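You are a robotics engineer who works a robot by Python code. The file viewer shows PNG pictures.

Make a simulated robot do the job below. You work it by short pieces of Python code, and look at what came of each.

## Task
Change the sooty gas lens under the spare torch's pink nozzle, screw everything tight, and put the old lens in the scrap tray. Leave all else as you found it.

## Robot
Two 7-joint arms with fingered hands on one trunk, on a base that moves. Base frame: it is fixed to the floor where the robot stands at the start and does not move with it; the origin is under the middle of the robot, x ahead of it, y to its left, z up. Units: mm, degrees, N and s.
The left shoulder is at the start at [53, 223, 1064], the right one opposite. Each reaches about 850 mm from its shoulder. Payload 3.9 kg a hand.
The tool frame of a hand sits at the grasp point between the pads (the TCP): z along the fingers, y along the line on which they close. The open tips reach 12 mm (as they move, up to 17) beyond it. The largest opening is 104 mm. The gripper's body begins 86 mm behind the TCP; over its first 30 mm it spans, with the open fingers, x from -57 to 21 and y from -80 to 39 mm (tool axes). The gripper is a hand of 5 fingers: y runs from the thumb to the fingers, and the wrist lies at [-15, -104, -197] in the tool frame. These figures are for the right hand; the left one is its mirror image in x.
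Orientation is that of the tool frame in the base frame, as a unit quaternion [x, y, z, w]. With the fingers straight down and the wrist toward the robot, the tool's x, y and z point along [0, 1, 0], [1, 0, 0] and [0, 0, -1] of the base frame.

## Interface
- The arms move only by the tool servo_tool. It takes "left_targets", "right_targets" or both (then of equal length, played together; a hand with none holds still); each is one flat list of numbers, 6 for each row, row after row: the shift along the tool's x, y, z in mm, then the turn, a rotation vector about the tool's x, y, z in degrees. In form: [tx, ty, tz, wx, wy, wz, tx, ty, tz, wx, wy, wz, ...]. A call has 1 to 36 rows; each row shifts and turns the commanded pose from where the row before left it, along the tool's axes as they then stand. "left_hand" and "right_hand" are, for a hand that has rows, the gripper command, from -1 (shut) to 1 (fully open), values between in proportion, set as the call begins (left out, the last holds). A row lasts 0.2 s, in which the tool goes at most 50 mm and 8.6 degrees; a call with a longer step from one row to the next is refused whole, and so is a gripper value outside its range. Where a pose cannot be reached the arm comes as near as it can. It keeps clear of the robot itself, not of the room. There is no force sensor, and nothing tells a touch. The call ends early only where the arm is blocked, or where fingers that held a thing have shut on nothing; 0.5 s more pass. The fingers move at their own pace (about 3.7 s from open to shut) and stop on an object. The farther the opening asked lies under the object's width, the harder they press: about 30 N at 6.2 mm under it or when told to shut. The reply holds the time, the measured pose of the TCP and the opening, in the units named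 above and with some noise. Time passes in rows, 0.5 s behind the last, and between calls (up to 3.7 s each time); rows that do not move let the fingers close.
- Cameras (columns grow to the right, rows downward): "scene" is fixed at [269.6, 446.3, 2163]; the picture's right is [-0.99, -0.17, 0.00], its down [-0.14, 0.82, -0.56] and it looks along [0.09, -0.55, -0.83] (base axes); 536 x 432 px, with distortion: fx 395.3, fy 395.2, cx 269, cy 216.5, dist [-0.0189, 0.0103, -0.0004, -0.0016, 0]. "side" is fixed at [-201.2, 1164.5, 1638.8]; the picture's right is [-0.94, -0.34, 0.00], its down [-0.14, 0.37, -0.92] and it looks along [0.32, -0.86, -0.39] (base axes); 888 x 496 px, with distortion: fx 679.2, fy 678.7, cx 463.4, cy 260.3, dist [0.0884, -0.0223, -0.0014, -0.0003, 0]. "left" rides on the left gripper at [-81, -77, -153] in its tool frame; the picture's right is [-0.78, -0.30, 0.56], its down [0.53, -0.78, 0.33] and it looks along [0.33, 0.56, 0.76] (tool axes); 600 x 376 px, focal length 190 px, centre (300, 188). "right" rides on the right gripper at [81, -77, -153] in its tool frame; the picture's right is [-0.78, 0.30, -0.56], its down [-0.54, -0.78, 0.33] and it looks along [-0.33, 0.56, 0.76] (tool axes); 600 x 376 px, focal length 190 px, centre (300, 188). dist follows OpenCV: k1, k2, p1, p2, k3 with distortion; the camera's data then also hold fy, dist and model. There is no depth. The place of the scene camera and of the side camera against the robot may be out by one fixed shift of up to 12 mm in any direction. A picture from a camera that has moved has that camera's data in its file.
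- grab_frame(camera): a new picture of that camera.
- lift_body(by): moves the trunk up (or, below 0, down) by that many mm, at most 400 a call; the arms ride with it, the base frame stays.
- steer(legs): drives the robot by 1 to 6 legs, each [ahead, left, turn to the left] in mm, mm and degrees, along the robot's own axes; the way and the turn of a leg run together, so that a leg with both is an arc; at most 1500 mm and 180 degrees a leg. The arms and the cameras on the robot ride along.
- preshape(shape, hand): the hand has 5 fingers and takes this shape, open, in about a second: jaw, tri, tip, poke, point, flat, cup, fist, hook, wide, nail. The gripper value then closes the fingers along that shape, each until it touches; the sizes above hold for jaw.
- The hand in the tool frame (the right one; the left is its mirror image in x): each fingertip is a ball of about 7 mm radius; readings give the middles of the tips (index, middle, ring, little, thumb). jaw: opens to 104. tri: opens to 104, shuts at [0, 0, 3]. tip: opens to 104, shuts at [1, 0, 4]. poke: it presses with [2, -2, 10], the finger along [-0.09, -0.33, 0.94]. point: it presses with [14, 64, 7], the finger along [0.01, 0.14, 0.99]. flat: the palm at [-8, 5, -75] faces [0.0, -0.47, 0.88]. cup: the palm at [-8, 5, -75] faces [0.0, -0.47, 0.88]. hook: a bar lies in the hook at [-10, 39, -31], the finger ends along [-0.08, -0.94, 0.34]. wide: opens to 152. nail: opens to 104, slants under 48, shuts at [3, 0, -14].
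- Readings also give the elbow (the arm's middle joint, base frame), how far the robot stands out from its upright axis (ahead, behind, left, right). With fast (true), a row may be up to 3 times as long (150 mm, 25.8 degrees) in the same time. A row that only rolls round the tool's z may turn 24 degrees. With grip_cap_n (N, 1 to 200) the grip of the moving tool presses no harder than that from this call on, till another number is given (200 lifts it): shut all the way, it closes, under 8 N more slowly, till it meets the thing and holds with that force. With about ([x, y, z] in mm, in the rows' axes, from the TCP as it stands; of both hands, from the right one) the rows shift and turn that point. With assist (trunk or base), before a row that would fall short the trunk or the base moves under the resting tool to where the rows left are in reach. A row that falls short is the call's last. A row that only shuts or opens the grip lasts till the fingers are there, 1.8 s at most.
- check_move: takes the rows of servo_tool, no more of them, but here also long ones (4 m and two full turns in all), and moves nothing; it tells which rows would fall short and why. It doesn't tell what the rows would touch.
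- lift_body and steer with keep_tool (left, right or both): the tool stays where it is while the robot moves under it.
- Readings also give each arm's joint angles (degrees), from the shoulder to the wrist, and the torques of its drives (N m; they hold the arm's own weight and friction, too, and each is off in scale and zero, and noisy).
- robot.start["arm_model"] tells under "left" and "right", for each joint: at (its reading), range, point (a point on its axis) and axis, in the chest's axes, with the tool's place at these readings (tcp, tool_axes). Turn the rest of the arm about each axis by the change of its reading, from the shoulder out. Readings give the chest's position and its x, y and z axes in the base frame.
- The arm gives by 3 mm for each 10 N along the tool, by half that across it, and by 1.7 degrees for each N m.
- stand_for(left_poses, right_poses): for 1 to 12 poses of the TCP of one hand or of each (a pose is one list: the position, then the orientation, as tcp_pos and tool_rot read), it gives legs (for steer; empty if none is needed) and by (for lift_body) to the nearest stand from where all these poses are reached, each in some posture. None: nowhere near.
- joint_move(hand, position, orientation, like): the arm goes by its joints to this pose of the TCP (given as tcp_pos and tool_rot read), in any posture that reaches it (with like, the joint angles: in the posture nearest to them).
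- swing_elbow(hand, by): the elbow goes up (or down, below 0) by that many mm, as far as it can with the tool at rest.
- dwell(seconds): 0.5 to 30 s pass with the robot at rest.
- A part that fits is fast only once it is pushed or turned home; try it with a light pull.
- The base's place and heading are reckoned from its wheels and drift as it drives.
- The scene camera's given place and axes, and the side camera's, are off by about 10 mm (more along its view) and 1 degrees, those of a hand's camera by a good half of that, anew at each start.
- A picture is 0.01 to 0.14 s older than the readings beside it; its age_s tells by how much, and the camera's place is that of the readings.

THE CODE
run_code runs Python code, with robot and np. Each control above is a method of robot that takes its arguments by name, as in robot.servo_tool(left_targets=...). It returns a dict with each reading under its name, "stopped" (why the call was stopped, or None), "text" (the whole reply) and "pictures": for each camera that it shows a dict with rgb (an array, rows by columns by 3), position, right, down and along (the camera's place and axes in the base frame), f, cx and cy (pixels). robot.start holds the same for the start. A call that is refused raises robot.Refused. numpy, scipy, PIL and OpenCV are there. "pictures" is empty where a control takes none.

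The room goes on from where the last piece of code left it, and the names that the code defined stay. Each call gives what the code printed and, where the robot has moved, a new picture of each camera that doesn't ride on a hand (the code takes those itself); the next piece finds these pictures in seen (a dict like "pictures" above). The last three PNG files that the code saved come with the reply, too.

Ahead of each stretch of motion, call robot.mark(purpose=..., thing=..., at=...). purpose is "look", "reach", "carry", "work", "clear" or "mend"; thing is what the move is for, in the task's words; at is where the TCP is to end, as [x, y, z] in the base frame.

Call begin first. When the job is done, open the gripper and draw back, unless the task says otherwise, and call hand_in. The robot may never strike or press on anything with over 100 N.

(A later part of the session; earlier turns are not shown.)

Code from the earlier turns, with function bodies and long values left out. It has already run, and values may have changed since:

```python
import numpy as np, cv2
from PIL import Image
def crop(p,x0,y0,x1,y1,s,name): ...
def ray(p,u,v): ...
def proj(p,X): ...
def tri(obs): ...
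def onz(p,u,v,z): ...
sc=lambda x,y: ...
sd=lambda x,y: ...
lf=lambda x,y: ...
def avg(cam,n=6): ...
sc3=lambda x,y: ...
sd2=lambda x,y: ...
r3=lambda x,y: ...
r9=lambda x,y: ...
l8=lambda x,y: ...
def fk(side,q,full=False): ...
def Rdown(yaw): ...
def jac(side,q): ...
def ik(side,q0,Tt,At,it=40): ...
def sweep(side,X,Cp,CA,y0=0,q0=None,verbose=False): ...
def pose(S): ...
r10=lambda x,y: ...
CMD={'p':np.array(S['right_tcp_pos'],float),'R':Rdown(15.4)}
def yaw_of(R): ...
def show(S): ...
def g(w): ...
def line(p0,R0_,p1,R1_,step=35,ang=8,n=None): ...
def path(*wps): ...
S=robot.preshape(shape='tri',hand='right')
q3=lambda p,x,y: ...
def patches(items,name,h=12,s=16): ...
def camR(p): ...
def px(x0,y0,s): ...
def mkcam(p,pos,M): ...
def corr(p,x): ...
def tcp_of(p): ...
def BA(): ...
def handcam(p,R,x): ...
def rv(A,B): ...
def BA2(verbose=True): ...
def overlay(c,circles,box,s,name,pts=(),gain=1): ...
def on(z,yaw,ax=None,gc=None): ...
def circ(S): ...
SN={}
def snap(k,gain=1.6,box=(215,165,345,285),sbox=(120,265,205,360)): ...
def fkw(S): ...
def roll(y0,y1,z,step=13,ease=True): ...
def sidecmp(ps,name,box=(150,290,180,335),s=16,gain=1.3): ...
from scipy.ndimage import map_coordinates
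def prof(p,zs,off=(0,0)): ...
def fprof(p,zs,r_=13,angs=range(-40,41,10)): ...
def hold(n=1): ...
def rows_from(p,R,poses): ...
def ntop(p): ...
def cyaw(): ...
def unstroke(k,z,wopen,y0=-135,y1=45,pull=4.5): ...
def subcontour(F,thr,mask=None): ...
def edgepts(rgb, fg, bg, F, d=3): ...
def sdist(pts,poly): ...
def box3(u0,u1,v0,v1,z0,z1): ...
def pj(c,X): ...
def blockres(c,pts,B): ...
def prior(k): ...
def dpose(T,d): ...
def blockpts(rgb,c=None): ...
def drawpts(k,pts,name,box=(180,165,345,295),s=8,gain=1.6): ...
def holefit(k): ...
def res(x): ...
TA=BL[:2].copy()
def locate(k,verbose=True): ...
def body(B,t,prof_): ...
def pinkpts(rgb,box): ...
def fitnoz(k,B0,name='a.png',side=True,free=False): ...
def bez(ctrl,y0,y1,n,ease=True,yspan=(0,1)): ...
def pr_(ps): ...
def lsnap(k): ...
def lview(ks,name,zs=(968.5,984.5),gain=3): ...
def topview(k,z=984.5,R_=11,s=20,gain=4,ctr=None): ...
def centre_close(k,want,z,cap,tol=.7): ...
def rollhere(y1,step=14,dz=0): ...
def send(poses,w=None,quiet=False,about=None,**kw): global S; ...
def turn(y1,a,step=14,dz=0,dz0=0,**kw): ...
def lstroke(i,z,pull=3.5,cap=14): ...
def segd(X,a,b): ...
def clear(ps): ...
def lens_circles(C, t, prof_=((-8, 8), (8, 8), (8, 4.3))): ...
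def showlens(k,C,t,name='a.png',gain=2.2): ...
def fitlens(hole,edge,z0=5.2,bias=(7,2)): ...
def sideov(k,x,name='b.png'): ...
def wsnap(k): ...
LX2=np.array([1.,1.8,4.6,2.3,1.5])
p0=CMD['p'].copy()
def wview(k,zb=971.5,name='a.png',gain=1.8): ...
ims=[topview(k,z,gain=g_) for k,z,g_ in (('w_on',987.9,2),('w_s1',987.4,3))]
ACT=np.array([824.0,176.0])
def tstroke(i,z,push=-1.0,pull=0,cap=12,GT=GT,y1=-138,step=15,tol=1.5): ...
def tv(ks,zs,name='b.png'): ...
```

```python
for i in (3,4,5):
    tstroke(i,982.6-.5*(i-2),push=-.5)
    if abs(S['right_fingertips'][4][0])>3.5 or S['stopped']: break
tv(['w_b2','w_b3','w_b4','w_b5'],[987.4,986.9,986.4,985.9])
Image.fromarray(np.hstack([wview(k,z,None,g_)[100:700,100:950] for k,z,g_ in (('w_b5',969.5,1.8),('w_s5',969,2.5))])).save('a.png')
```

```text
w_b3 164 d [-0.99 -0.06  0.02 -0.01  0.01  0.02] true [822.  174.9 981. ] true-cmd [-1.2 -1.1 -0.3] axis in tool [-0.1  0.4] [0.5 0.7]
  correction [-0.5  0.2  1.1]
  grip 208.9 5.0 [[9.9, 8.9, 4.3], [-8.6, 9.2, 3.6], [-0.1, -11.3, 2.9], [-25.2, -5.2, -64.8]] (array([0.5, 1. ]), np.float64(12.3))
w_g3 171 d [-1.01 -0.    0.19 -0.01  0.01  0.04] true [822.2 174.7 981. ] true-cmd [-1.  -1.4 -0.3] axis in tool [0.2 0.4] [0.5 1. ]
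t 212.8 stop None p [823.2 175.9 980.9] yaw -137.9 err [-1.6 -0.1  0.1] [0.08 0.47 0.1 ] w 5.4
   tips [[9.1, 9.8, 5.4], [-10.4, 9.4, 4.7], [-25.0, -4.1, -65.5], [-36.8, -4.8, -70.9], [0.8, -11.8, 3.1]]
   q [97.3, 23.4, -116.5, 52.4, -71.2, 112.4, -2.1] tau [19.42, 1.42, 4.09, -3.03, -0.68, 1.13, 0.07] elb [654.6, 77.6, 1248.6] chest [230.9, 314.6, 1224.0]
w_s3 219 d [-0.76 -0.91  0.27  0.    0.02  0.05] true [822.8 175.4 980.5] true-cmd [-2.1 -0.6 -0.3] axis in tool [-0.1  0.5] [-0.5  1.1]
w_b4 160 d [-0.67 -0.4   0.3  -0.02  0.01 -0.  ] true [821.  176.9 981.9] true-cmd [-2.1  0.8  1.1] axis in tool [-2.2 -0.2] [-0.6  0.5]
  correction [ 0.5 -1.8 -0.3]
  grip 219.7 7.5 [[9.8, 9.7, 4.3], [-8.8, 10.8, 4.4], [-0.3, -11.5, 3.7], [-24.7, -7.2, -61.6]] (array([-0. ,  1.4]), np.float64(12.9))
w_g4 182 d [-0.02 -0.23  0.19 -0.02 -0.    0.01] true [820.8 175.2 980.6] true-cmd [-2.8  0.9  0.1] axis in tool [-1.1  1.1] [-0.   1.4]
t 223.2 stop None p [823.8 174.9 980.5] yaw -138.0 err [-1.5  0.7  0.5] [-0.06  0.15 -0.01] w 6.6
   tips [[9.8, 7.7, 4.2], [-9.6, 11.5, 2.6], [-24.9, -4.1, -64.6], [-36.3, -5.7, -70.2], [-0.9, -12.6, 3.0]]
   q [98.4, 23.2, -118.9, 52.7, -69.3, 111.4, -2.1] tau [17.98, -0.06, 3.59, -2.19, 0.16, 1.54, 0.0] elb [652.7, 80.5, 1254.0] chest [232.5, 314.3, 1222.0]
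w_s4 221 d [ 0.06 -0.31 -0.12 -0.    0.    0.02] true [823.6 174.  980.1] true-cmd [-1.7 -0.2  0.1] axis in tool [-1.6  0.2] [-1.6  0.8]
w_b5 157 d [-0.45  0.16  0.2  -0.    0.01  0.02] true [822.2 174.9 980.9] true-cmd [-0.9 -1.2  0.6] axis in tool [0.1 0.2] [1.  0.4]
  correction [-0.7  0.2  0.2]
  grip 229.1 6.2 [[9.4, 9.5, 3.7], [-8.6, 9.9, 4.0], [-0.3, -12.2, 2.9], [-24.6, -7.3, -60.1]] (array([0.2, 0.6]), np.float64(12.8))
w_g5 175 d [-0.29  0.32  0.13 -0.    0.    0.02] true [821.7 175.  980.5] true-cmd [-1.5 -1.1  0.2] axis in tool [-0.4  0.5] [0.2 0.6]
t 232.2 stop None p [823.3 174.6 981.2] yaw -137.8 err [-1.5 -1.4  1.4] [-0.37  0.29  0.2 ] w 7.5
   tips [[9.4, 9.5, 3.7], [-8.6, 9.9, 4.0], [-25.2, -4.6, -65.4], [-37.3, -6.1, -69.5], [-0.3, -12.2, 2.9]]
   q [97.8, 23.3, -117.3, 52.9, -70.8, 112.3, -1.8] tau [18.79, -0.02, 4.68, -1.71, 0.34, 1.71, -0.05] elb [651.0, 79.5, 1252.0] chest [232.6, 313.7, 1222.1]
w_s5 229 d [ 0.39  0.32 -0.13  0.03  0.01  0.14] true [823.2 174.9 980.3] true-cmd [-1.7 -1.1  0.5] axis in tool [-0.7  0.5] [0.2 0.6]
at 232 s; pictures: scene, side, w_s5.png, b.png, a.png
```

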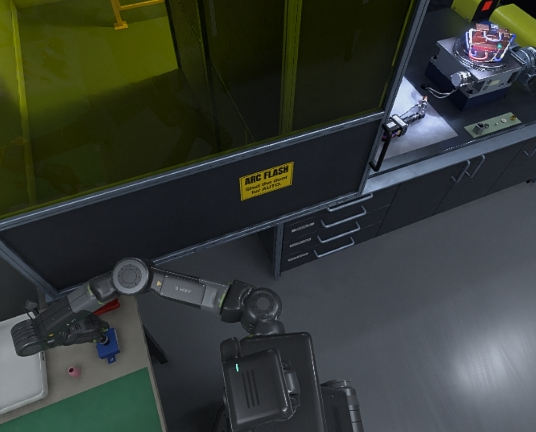

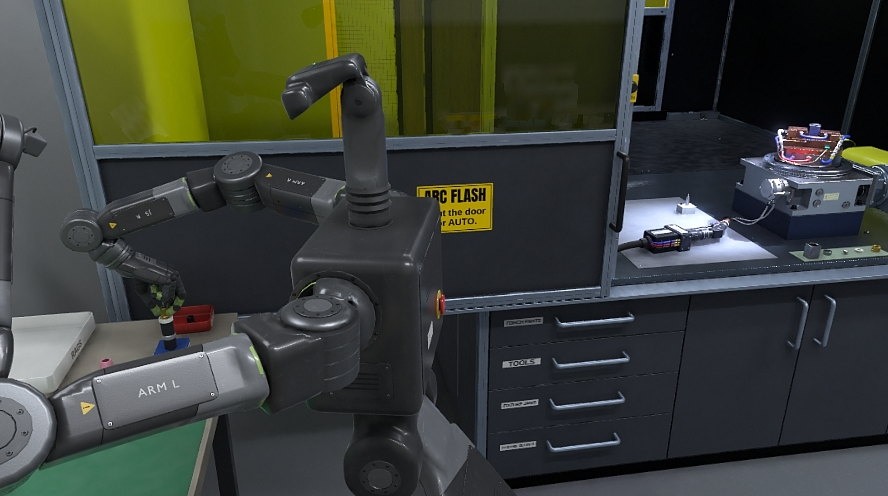

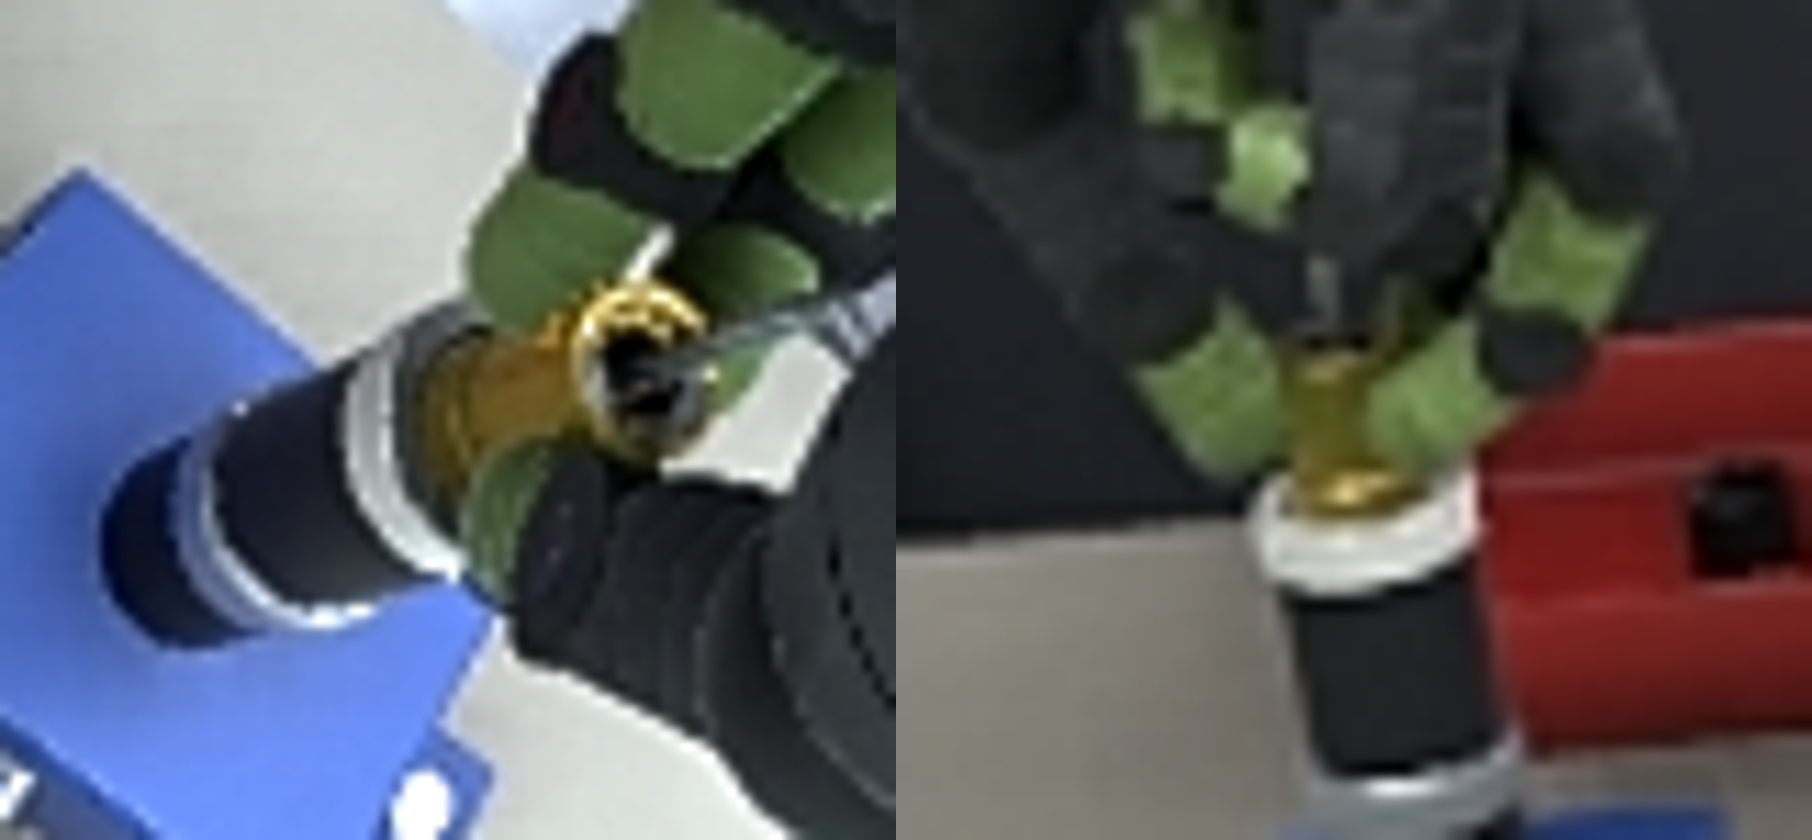

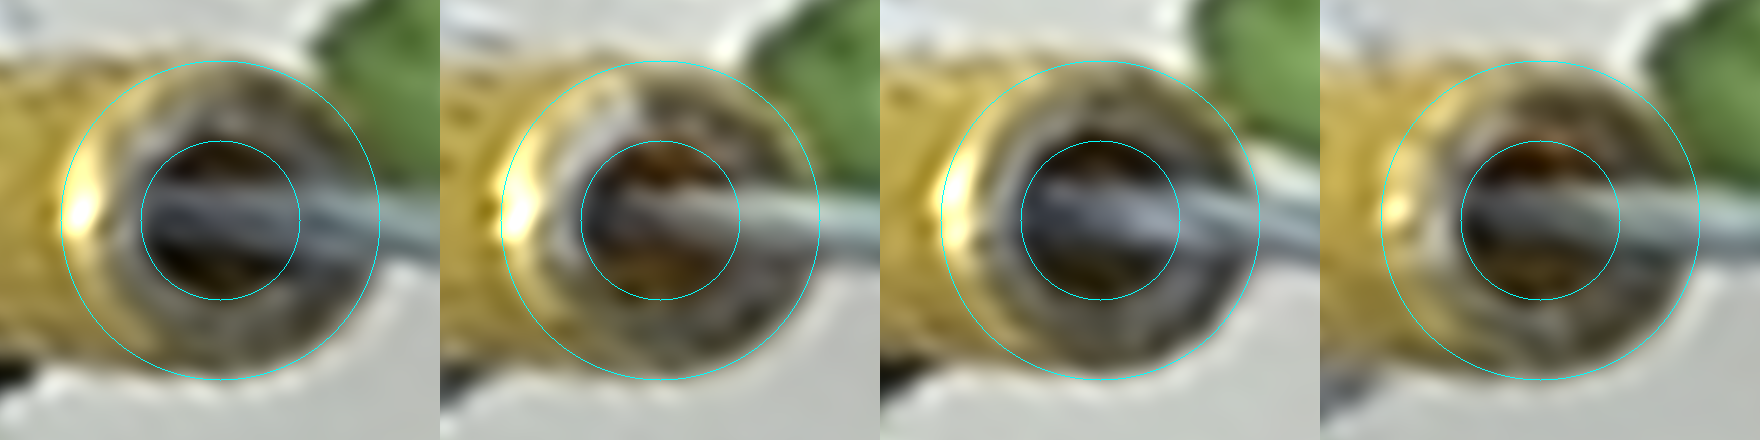

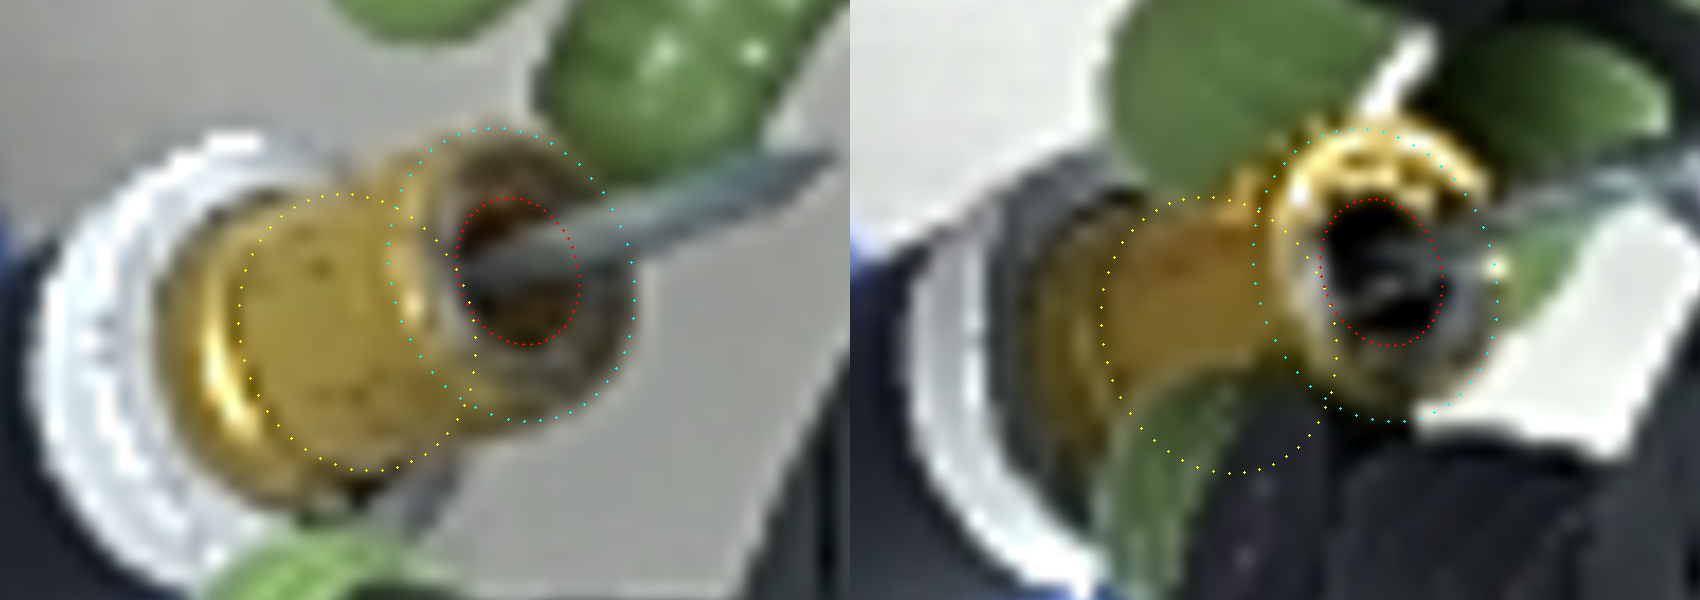

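```python
def unwrap(k,z0,z1,r_=8,half=75,s=5,sz=22,hp=True):
    c=SN[k]['cam'];a0_=np.degrees(np.arctan2(*(c['position'][:2]-TA)[::-1]));a0_=round(a0_/5)*5
    A,Z=np.meshgrid(np.radians(a0_+np.arange(-half,half,1/s)),np.arange(z1,z0,-1/sz))
    uv=pj(c,np.c_[TA[0]+r_*np.cos(A.ravel()),TA[1]+r_*np.sin(A.ravel()),Z.ravel()])
    im=np.stack([map_coordinates(c['rgb'][...,i],[uv[:,1],uv[:,0]],order=3) for i in range(3)],1).reshape(*A.shape,3)
    L=im@[.3,.59,.11];m=np.median(L[:,L.shape[1]//3:-L.shape[1]//3])
    im=np.clip(128+(L/m-1)[...,None]*500+(im-L[...,None])*.7,0,255).astype(np.uint8).copy()
    for a in range(int(np.ceil((a0_-half)/30))*30,int(a0_+half),30):
        x=int((a-a0_+half)*s);cv2.line(im,(x,0),(x,12),(255,0,0),2);cv2.putText(im,str(a%360),(x-15,30),0,.55,(255,0,0),2)
    cv2.putText(im,k,(5,im.shape[0]-8),0,.7,(0,0,255),2);return im
def uws(ks,name='b.png',cols=2,**kw):
    ims=[unwrap(k,z,z+15,**kw) for k,z in ks]
    while len(ims)%cols: ims.append(ims[0]*0)
    Image.fromarray(np.vstack([np.hstack(ims[i:i+cols]) for i in range(0,len(ims),cols)])).save(name)
GT=[-1.2,.6];ACT=np.array([823.9,175.8])
tstroke(6,980.7,push=-.4,cap=15,GT=GT)
uws([('w_b4',970),('w_b6',969),('w_g6',969),('w_s6',968.5),('w_b3',970.5),('w_b5',969.5)])
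```

```text
w_b6 158 d [ 0.13  0.01  0.64 -0.01 -0.01  0.01] true [820.6 176.3 981. ] true-cmd [-2.   0.   1.1] axis in tool [-2.1  0.4] [0.7 0.6]
  correction [ 0.5 -0.8 -0.3]
  grip 238.3 8.1 [[9.1, 7.9, 2.5], [-9.0, 11.0, 3.7], [0.5, -13.2, 2.8], [-24.7, -7.5, -59.8]] (array([-1.6, -0.1]), np.float64(13.3))
w_g6 181 d [ 0.34  0.29  0.52 -0.01 -0.02  0.02] true [820.5 176.  981.1] true-cmd [-2.2 -0.3  1.2] axis in tool [-2.   0.8] [-1.6 -0.1]
t 241.8 stop None p [824.7 174.5 981.6] yaw -137.8 err [-0.4 -0.8  2.1] [-0.43  0.44  0.2 ] w 6.5
   tips [[8.4, 7.9, 4.1], [-9.1, 10.7, 4.6], [-25.2, -4.0, -66.2], [-37.2, -5.9, -69.8], [0.5, -13.2, 2.8]]
   q [98.1, 22.8, -118.7, 52.1, -69.7, 111.9, -2.5] tau [17.64, -0.74, 4.86, -1.42, 0.77, 0.99, -0.16] elb [653.0, 82.2, 1252.2] chest [232.6, 313.8, 1222.7]
w_s6 221 d [-0.29 -0.22 -0.42  0.    0.01  0.02] true [824.  173.9 981. ] true-cmd [-1.2 -1.4  1.5] axis in tool [-2.   0.4] [-1.9 -0.3]
at 242 s; pictures: scene, side, w_g6.png, w_s6.png, b.png
```

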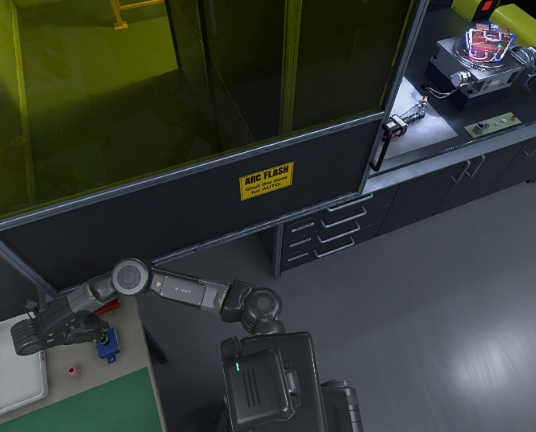

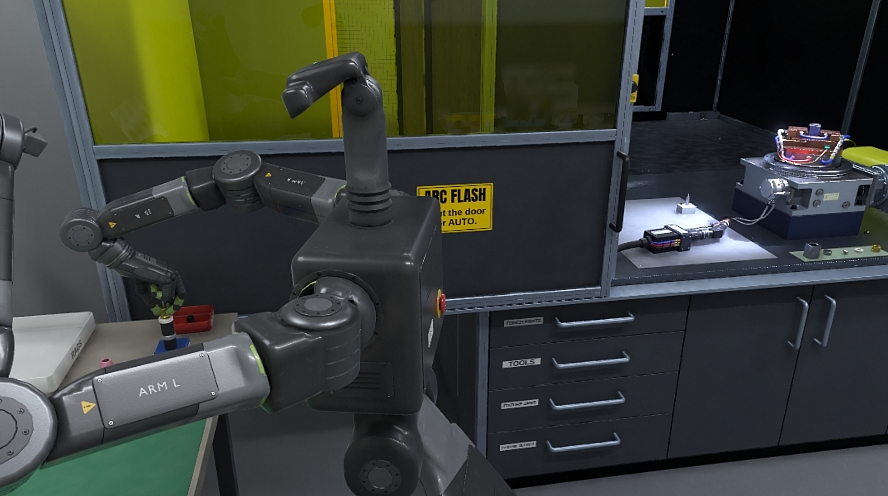

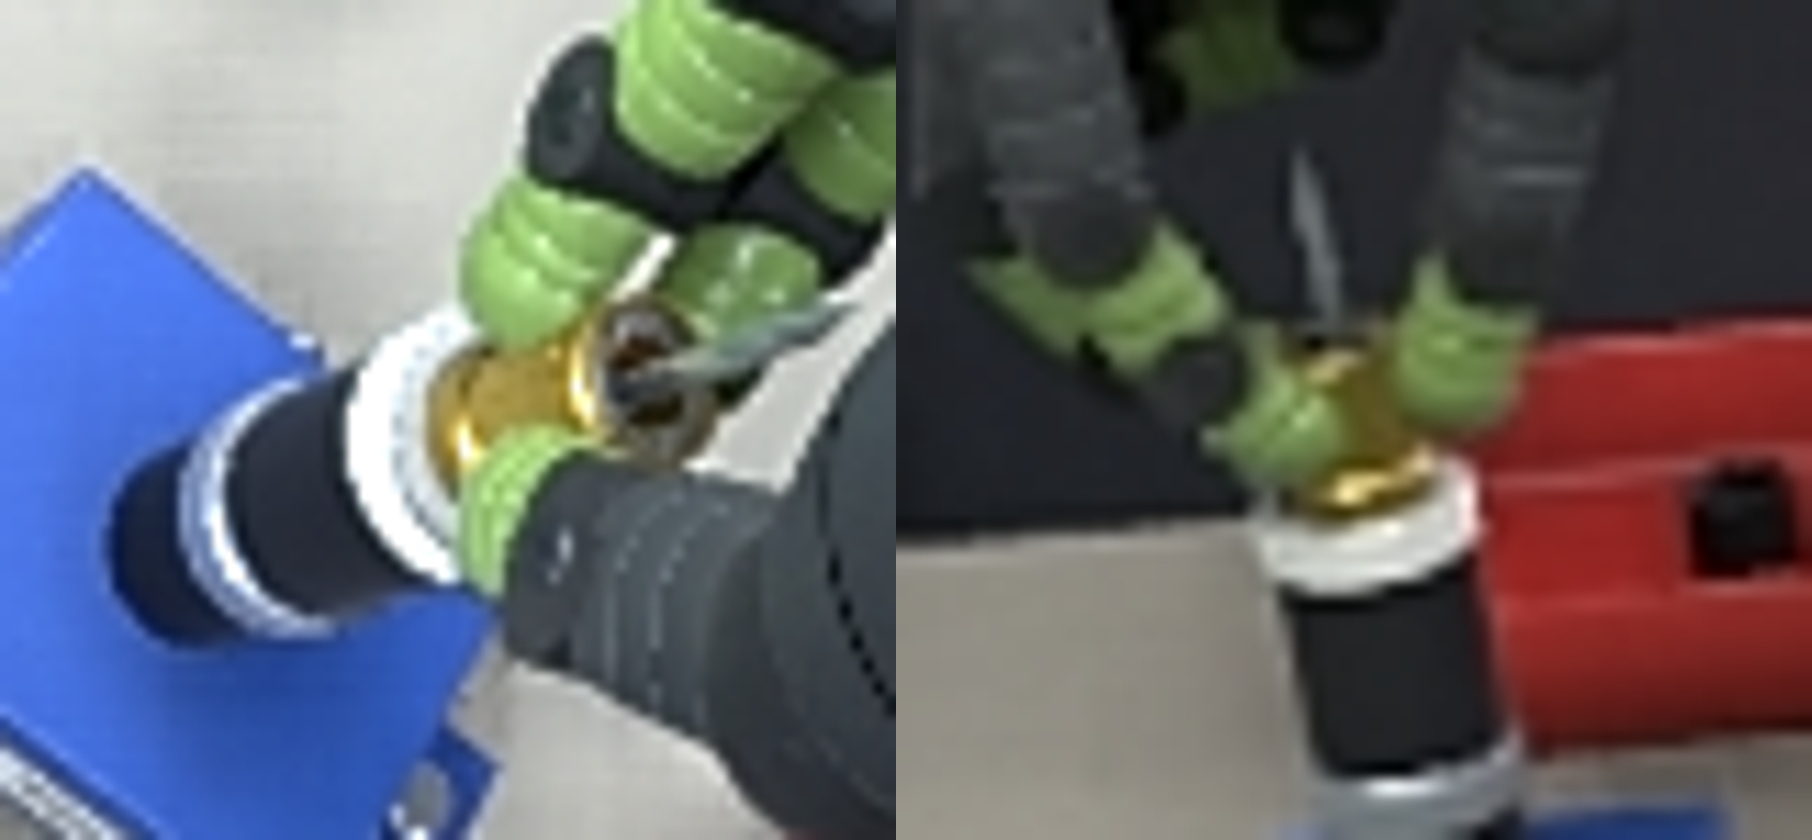

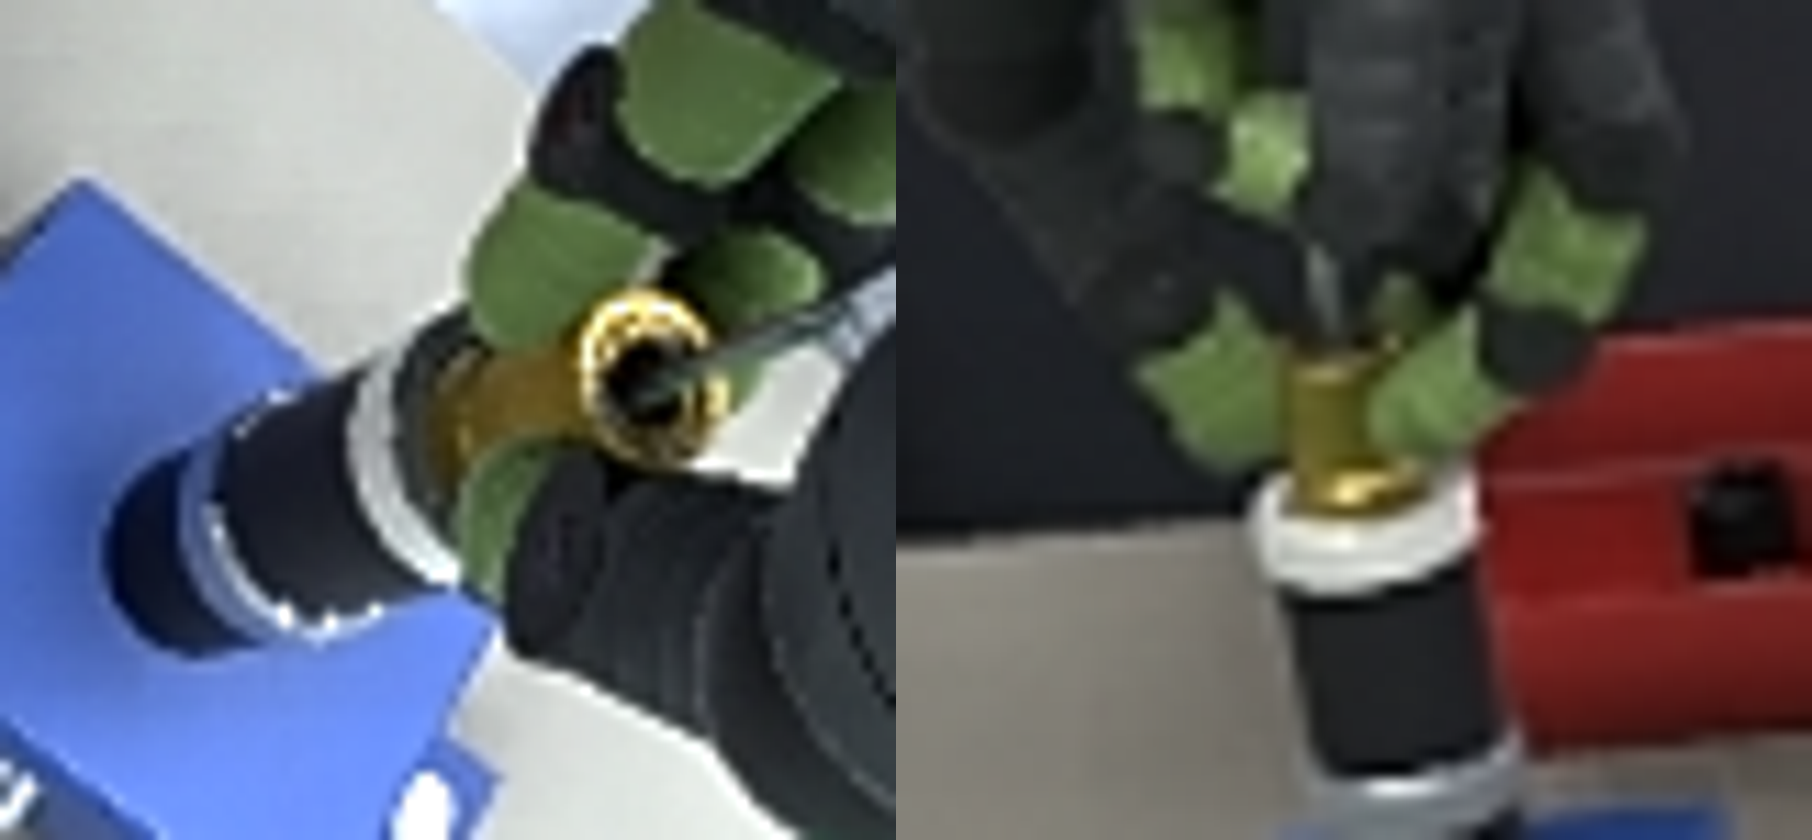

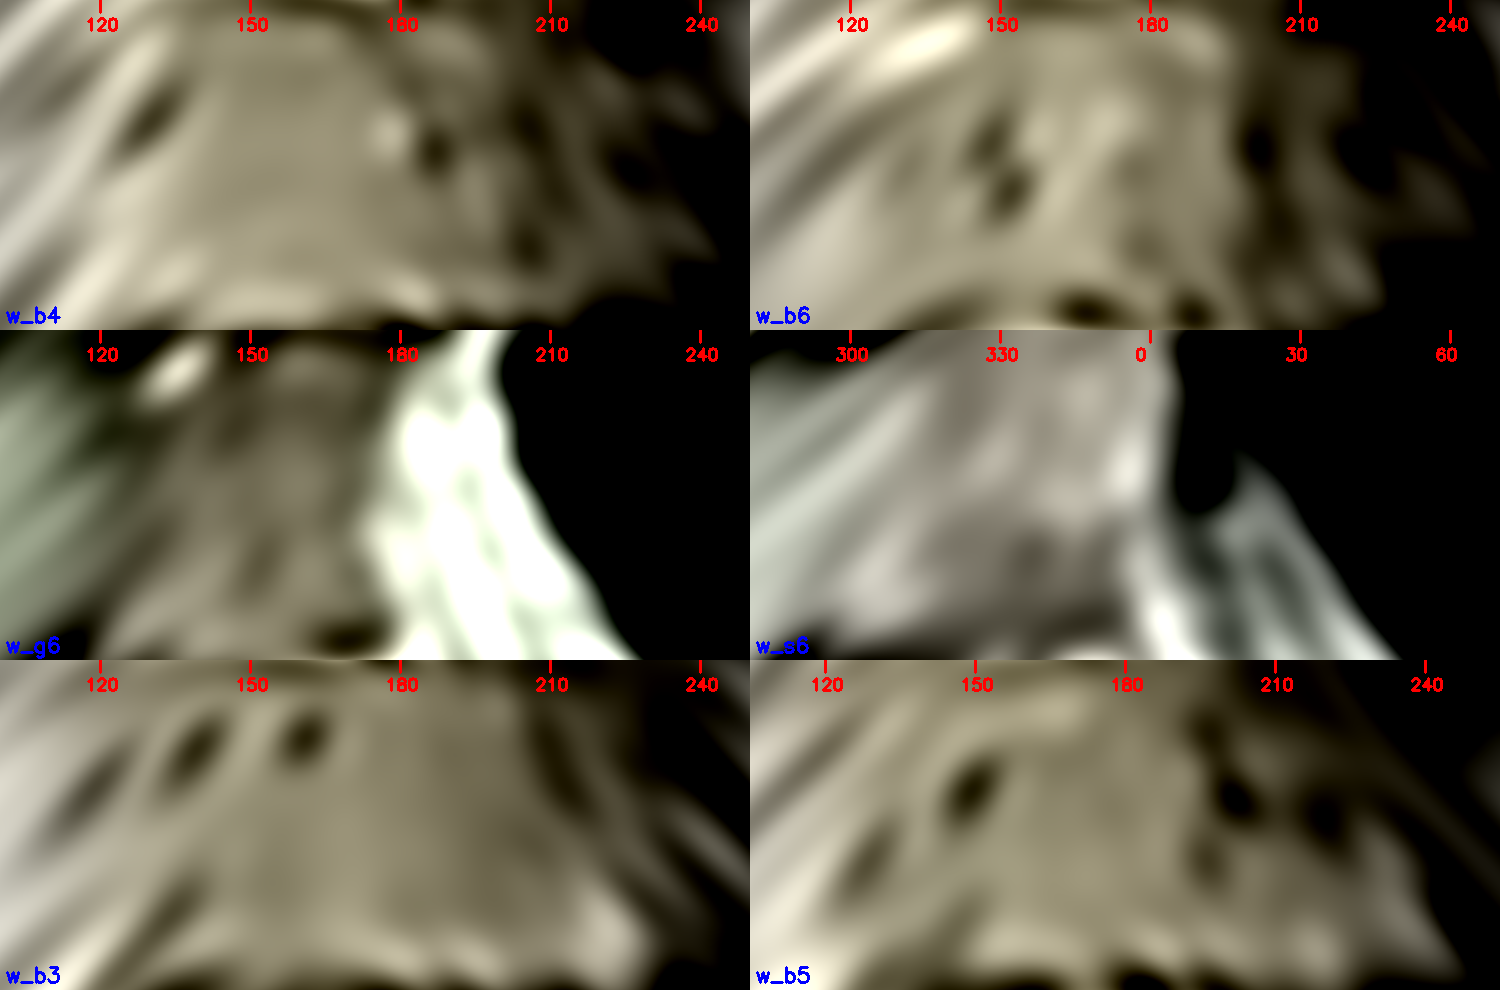

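```python
def ang(S):
    c=circ(S)[0];t=np.array(S['right_fingertips'])[[0,1,4],:2]-c;return np.degrees(np.arctan2(t[:,1],t[:,0])).round()
GT=[-1.6,.5]
tstroke(7,980.5,cap=19,GT=GT,y1=None);print(ang(S));show(S)
turn(-28,GT,10);lsnap('w_s7a');print(ang(S))
```

```text
w_b7 162 d [-0.62 -0.83 -0.26 -0.02  0.01 -0.01] true [820.1 176.7 981.3] true-cmd [-2.4  0.1  1.6] axis in tool [-2.7  0.6] [-0.5 -0. ]
  correction [ 0.8 -0.8 -0.8]
  grip 248.1 7.2 [[7.9, 7.9, 4.3], [-8.5, 11.8, 3.9], [0.4, -10.7, 3.3], [-24.0, -6.9, -59.9]] (array([-2.4,  1.2]), np.float64(12.2))
w_g7 180 d [-0.18  0.24  0.84  0.01  0.01  0.  ] true [819.3 176.2 980.4] true-cmd [-3.2 -0.4  0.7] axis in tool [-2.9  1.5] [-2.4  1.2]
[ 33. 120. -77.]
t 248.1 stop None p [819.8 175.7 979.7] yaw 42.2 err [-2.7 -1.   0. ] [-0.06  0.15  0.2 ] w 7.2
   tips [[7.9, 7.9, 4.3], [-8.5, 11.8, 3.9], [-24.0, -6.9, -59.9], [-35.9, -7.4, -66.5], [0.4, -10.7, 3.3]]
   q [112.1, 61.5, -126.0, 102.3, -93.6, 35.5, -163.8] tau [13.54, -3.02, 7.24, -1.45, -0.3, -0.78, -0.09] elb [559.3, -117.9, 1273.3] chest [229.9, 312.4, 1222.1]
t 250.2 stop None p [822.  178.9 980.7] yaw -27.5 err [-2.2  1.5  1. ] [ 0.28 -0.24  0.52] w 6.2
   tips [[7.5, 4.3, 1.6], [-8.4, 13.2, 4.0], [-25.2, -5.3, -65.6], [-37.1, -5.1, -69.6], [-3.7, -10.6, 1.6]]
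   q [107.2, 47.0, -119.9, 106.6, -121.4, 79.0, -71.1] tau [15.6, 0.16, 6.0, -3.71, -1.51, 1.58, -0.1] elb [606.5, -52.1, 1276.7] chest [231.4, 313.1, 1221.0]
w_s7a 263 d [-0.18 -0.16 -2.59 -0.   -0.02 -0.02] true [822.2 178.6 977.5] true-cmd [-2.   1.2 -2.2] axis in tool [-3.1  1.8] [-4.4  1.6]
[ 13. 109. -87.]
at 250 s; pictures: scene, side, w_b7.png, w_g7.png, w_s7a.png
```

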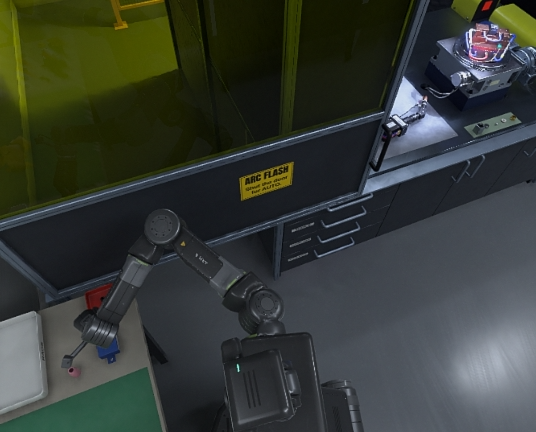

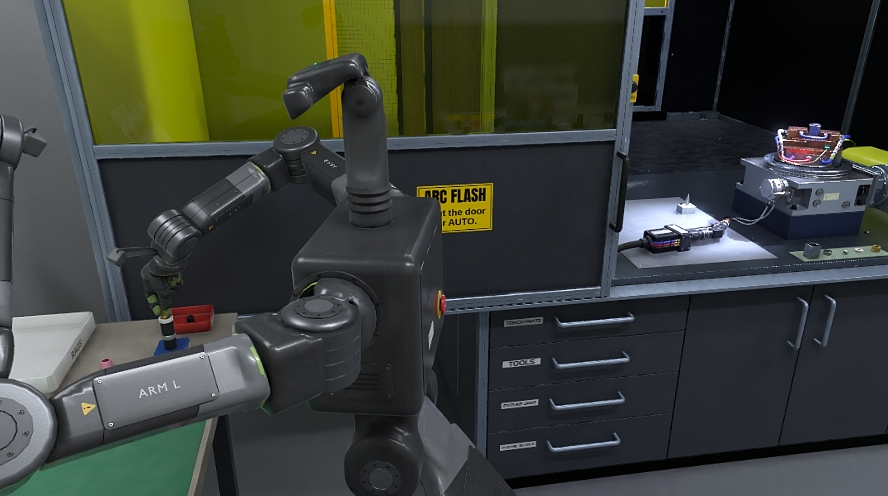

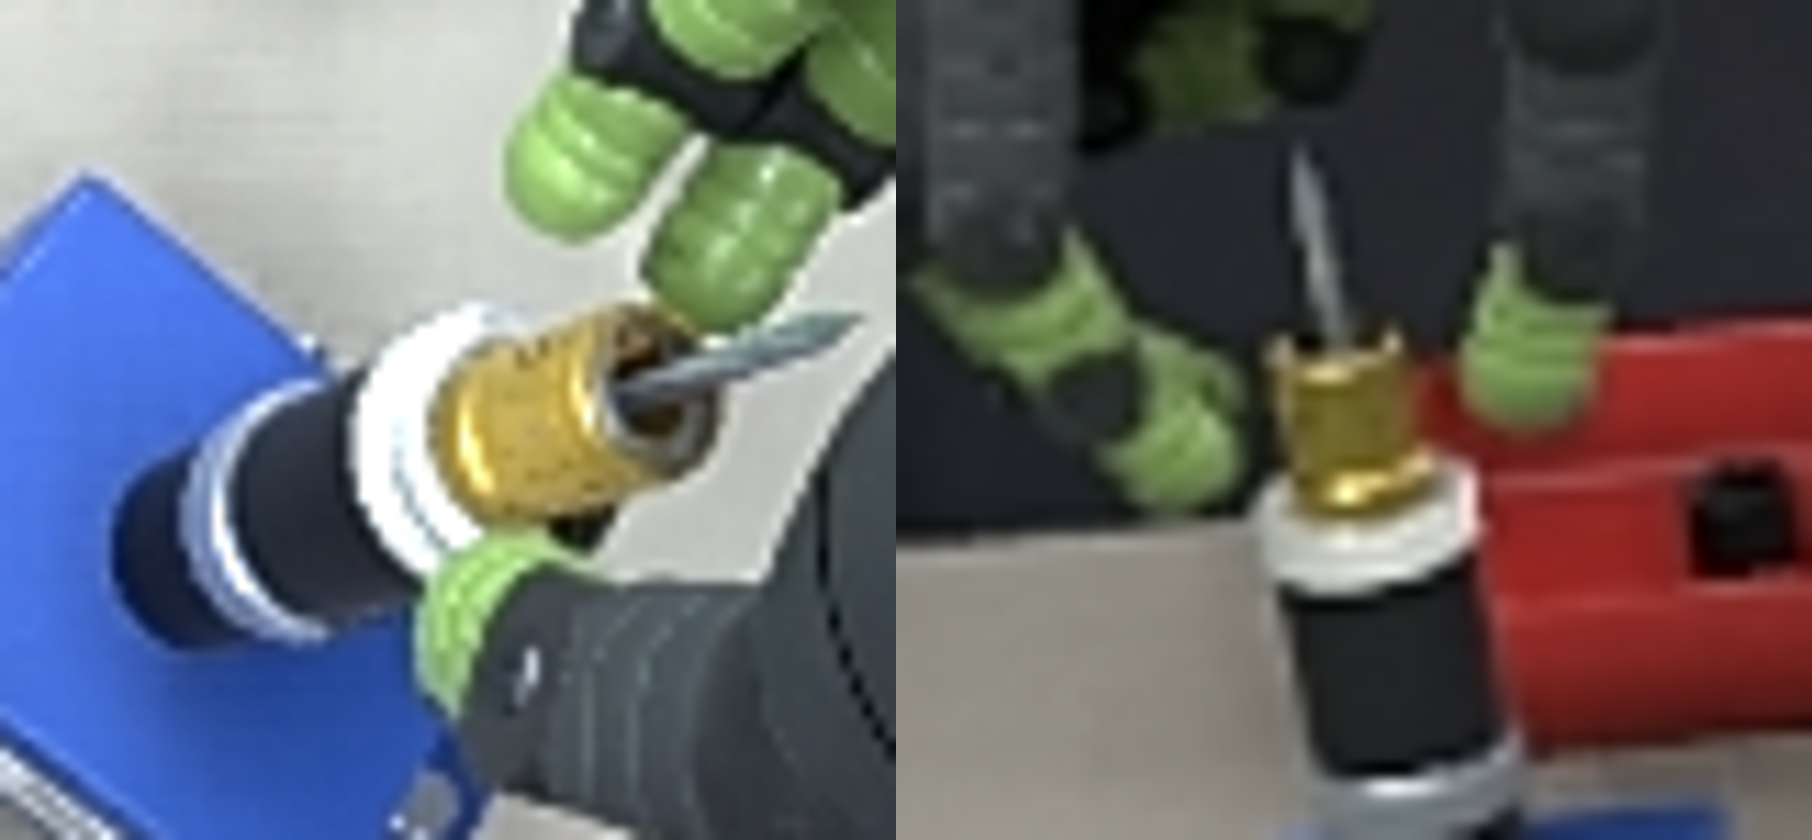

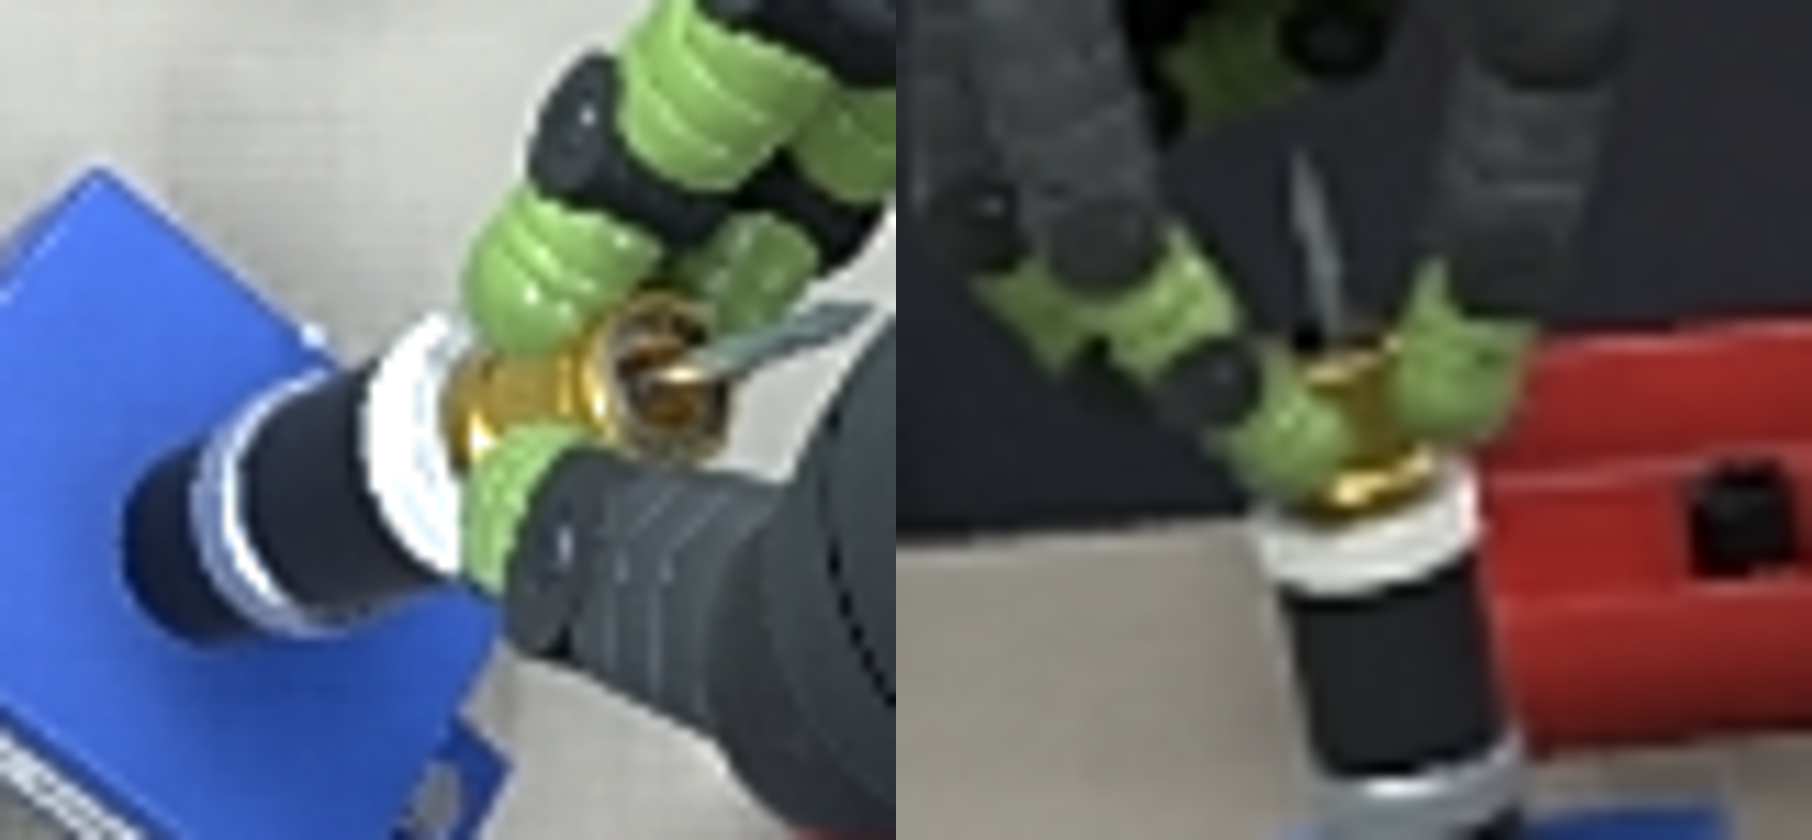

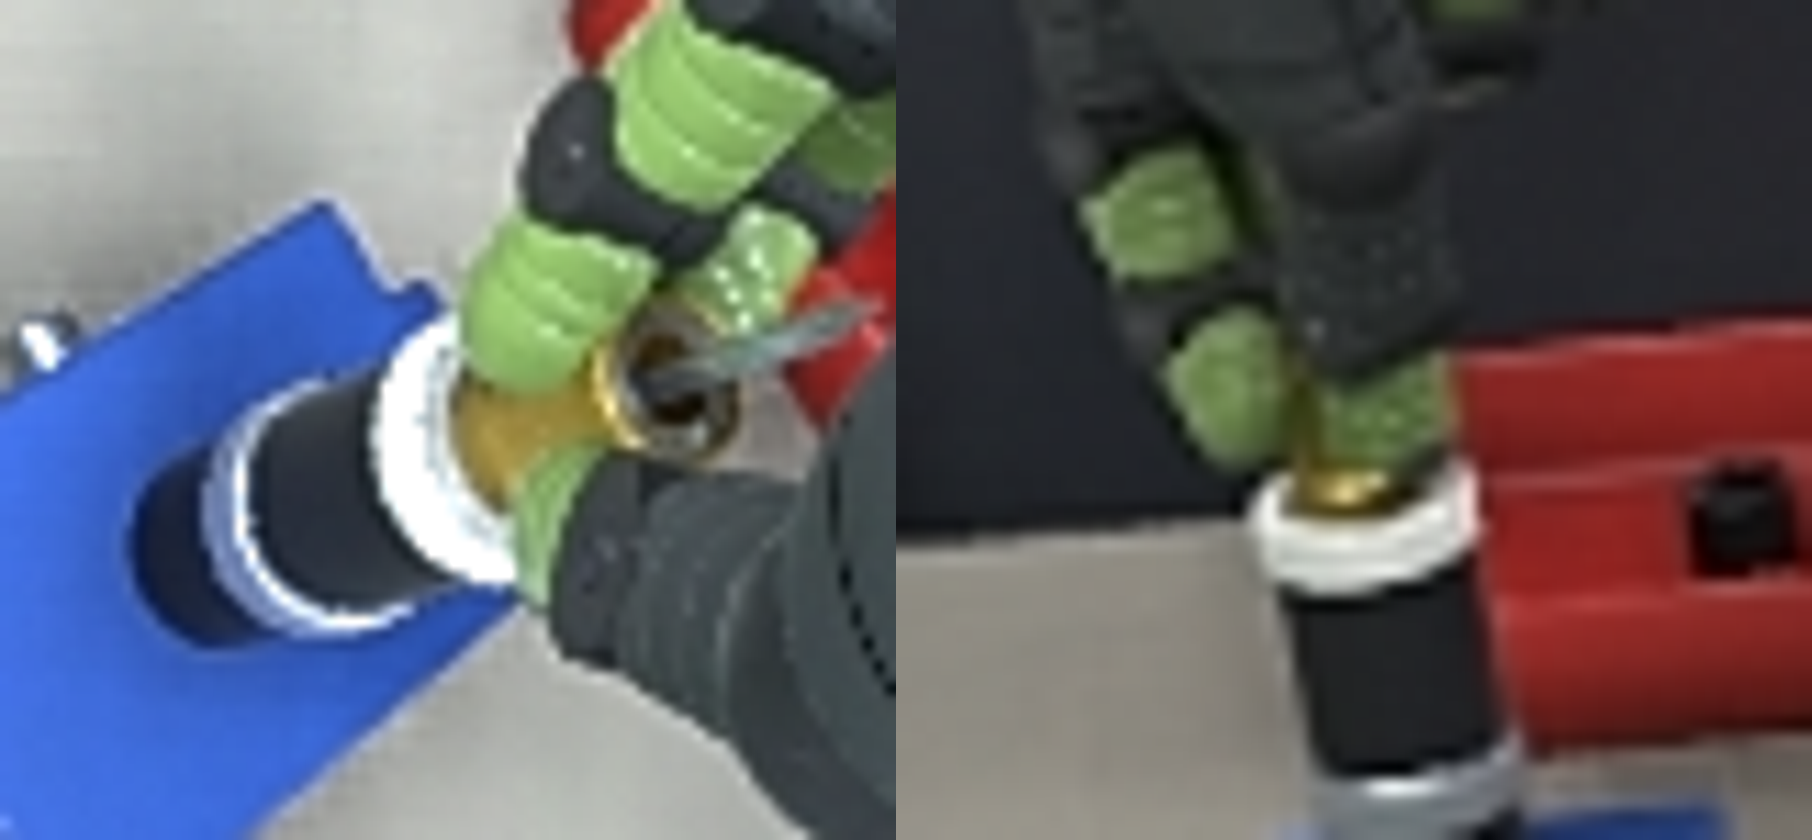

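```python
turn(-78,[-2.2,1],10,grip_cap_n=22);lsnap('w_s7b');print(ang(S))
```

```text
t 251.9 stop None p [829.7 170.8 981.1] yaw -78.2 err [ 3.7 -5.7  1.4] [-0.19 -0.37 -0.18] w 0.3
   tips [[8.9, 8.6, 5.4], [-9.0, 8.0, 3.8], [-25.2, -5.3, -65.6], [-37.1, -5.1, -69.6], [7.0, 2.2, -1.5]]
   q [102.0, 33.4, -115.3, 85.4, -101.7, 101.7, -37.0] tau [14.32, -4.24, 6.62, 1.3, 1.98, 0.78, -0.47] elb [639.6, 24.6, 1271.7] chest [232.5, 313.1, 1222.8]
w_s7b 224 d [-0.32 -0.14  0.24 -0.01  0.01  0.01] true [829.8 171.6 981. ] true-cmd [ 3.8 -4.9  1.3] axis in tool [-6.6 -4.9] [-0.   7.8]
[  5. 179. -39.]
at 252 s; pictures: scene, side, w_s7b.png
```

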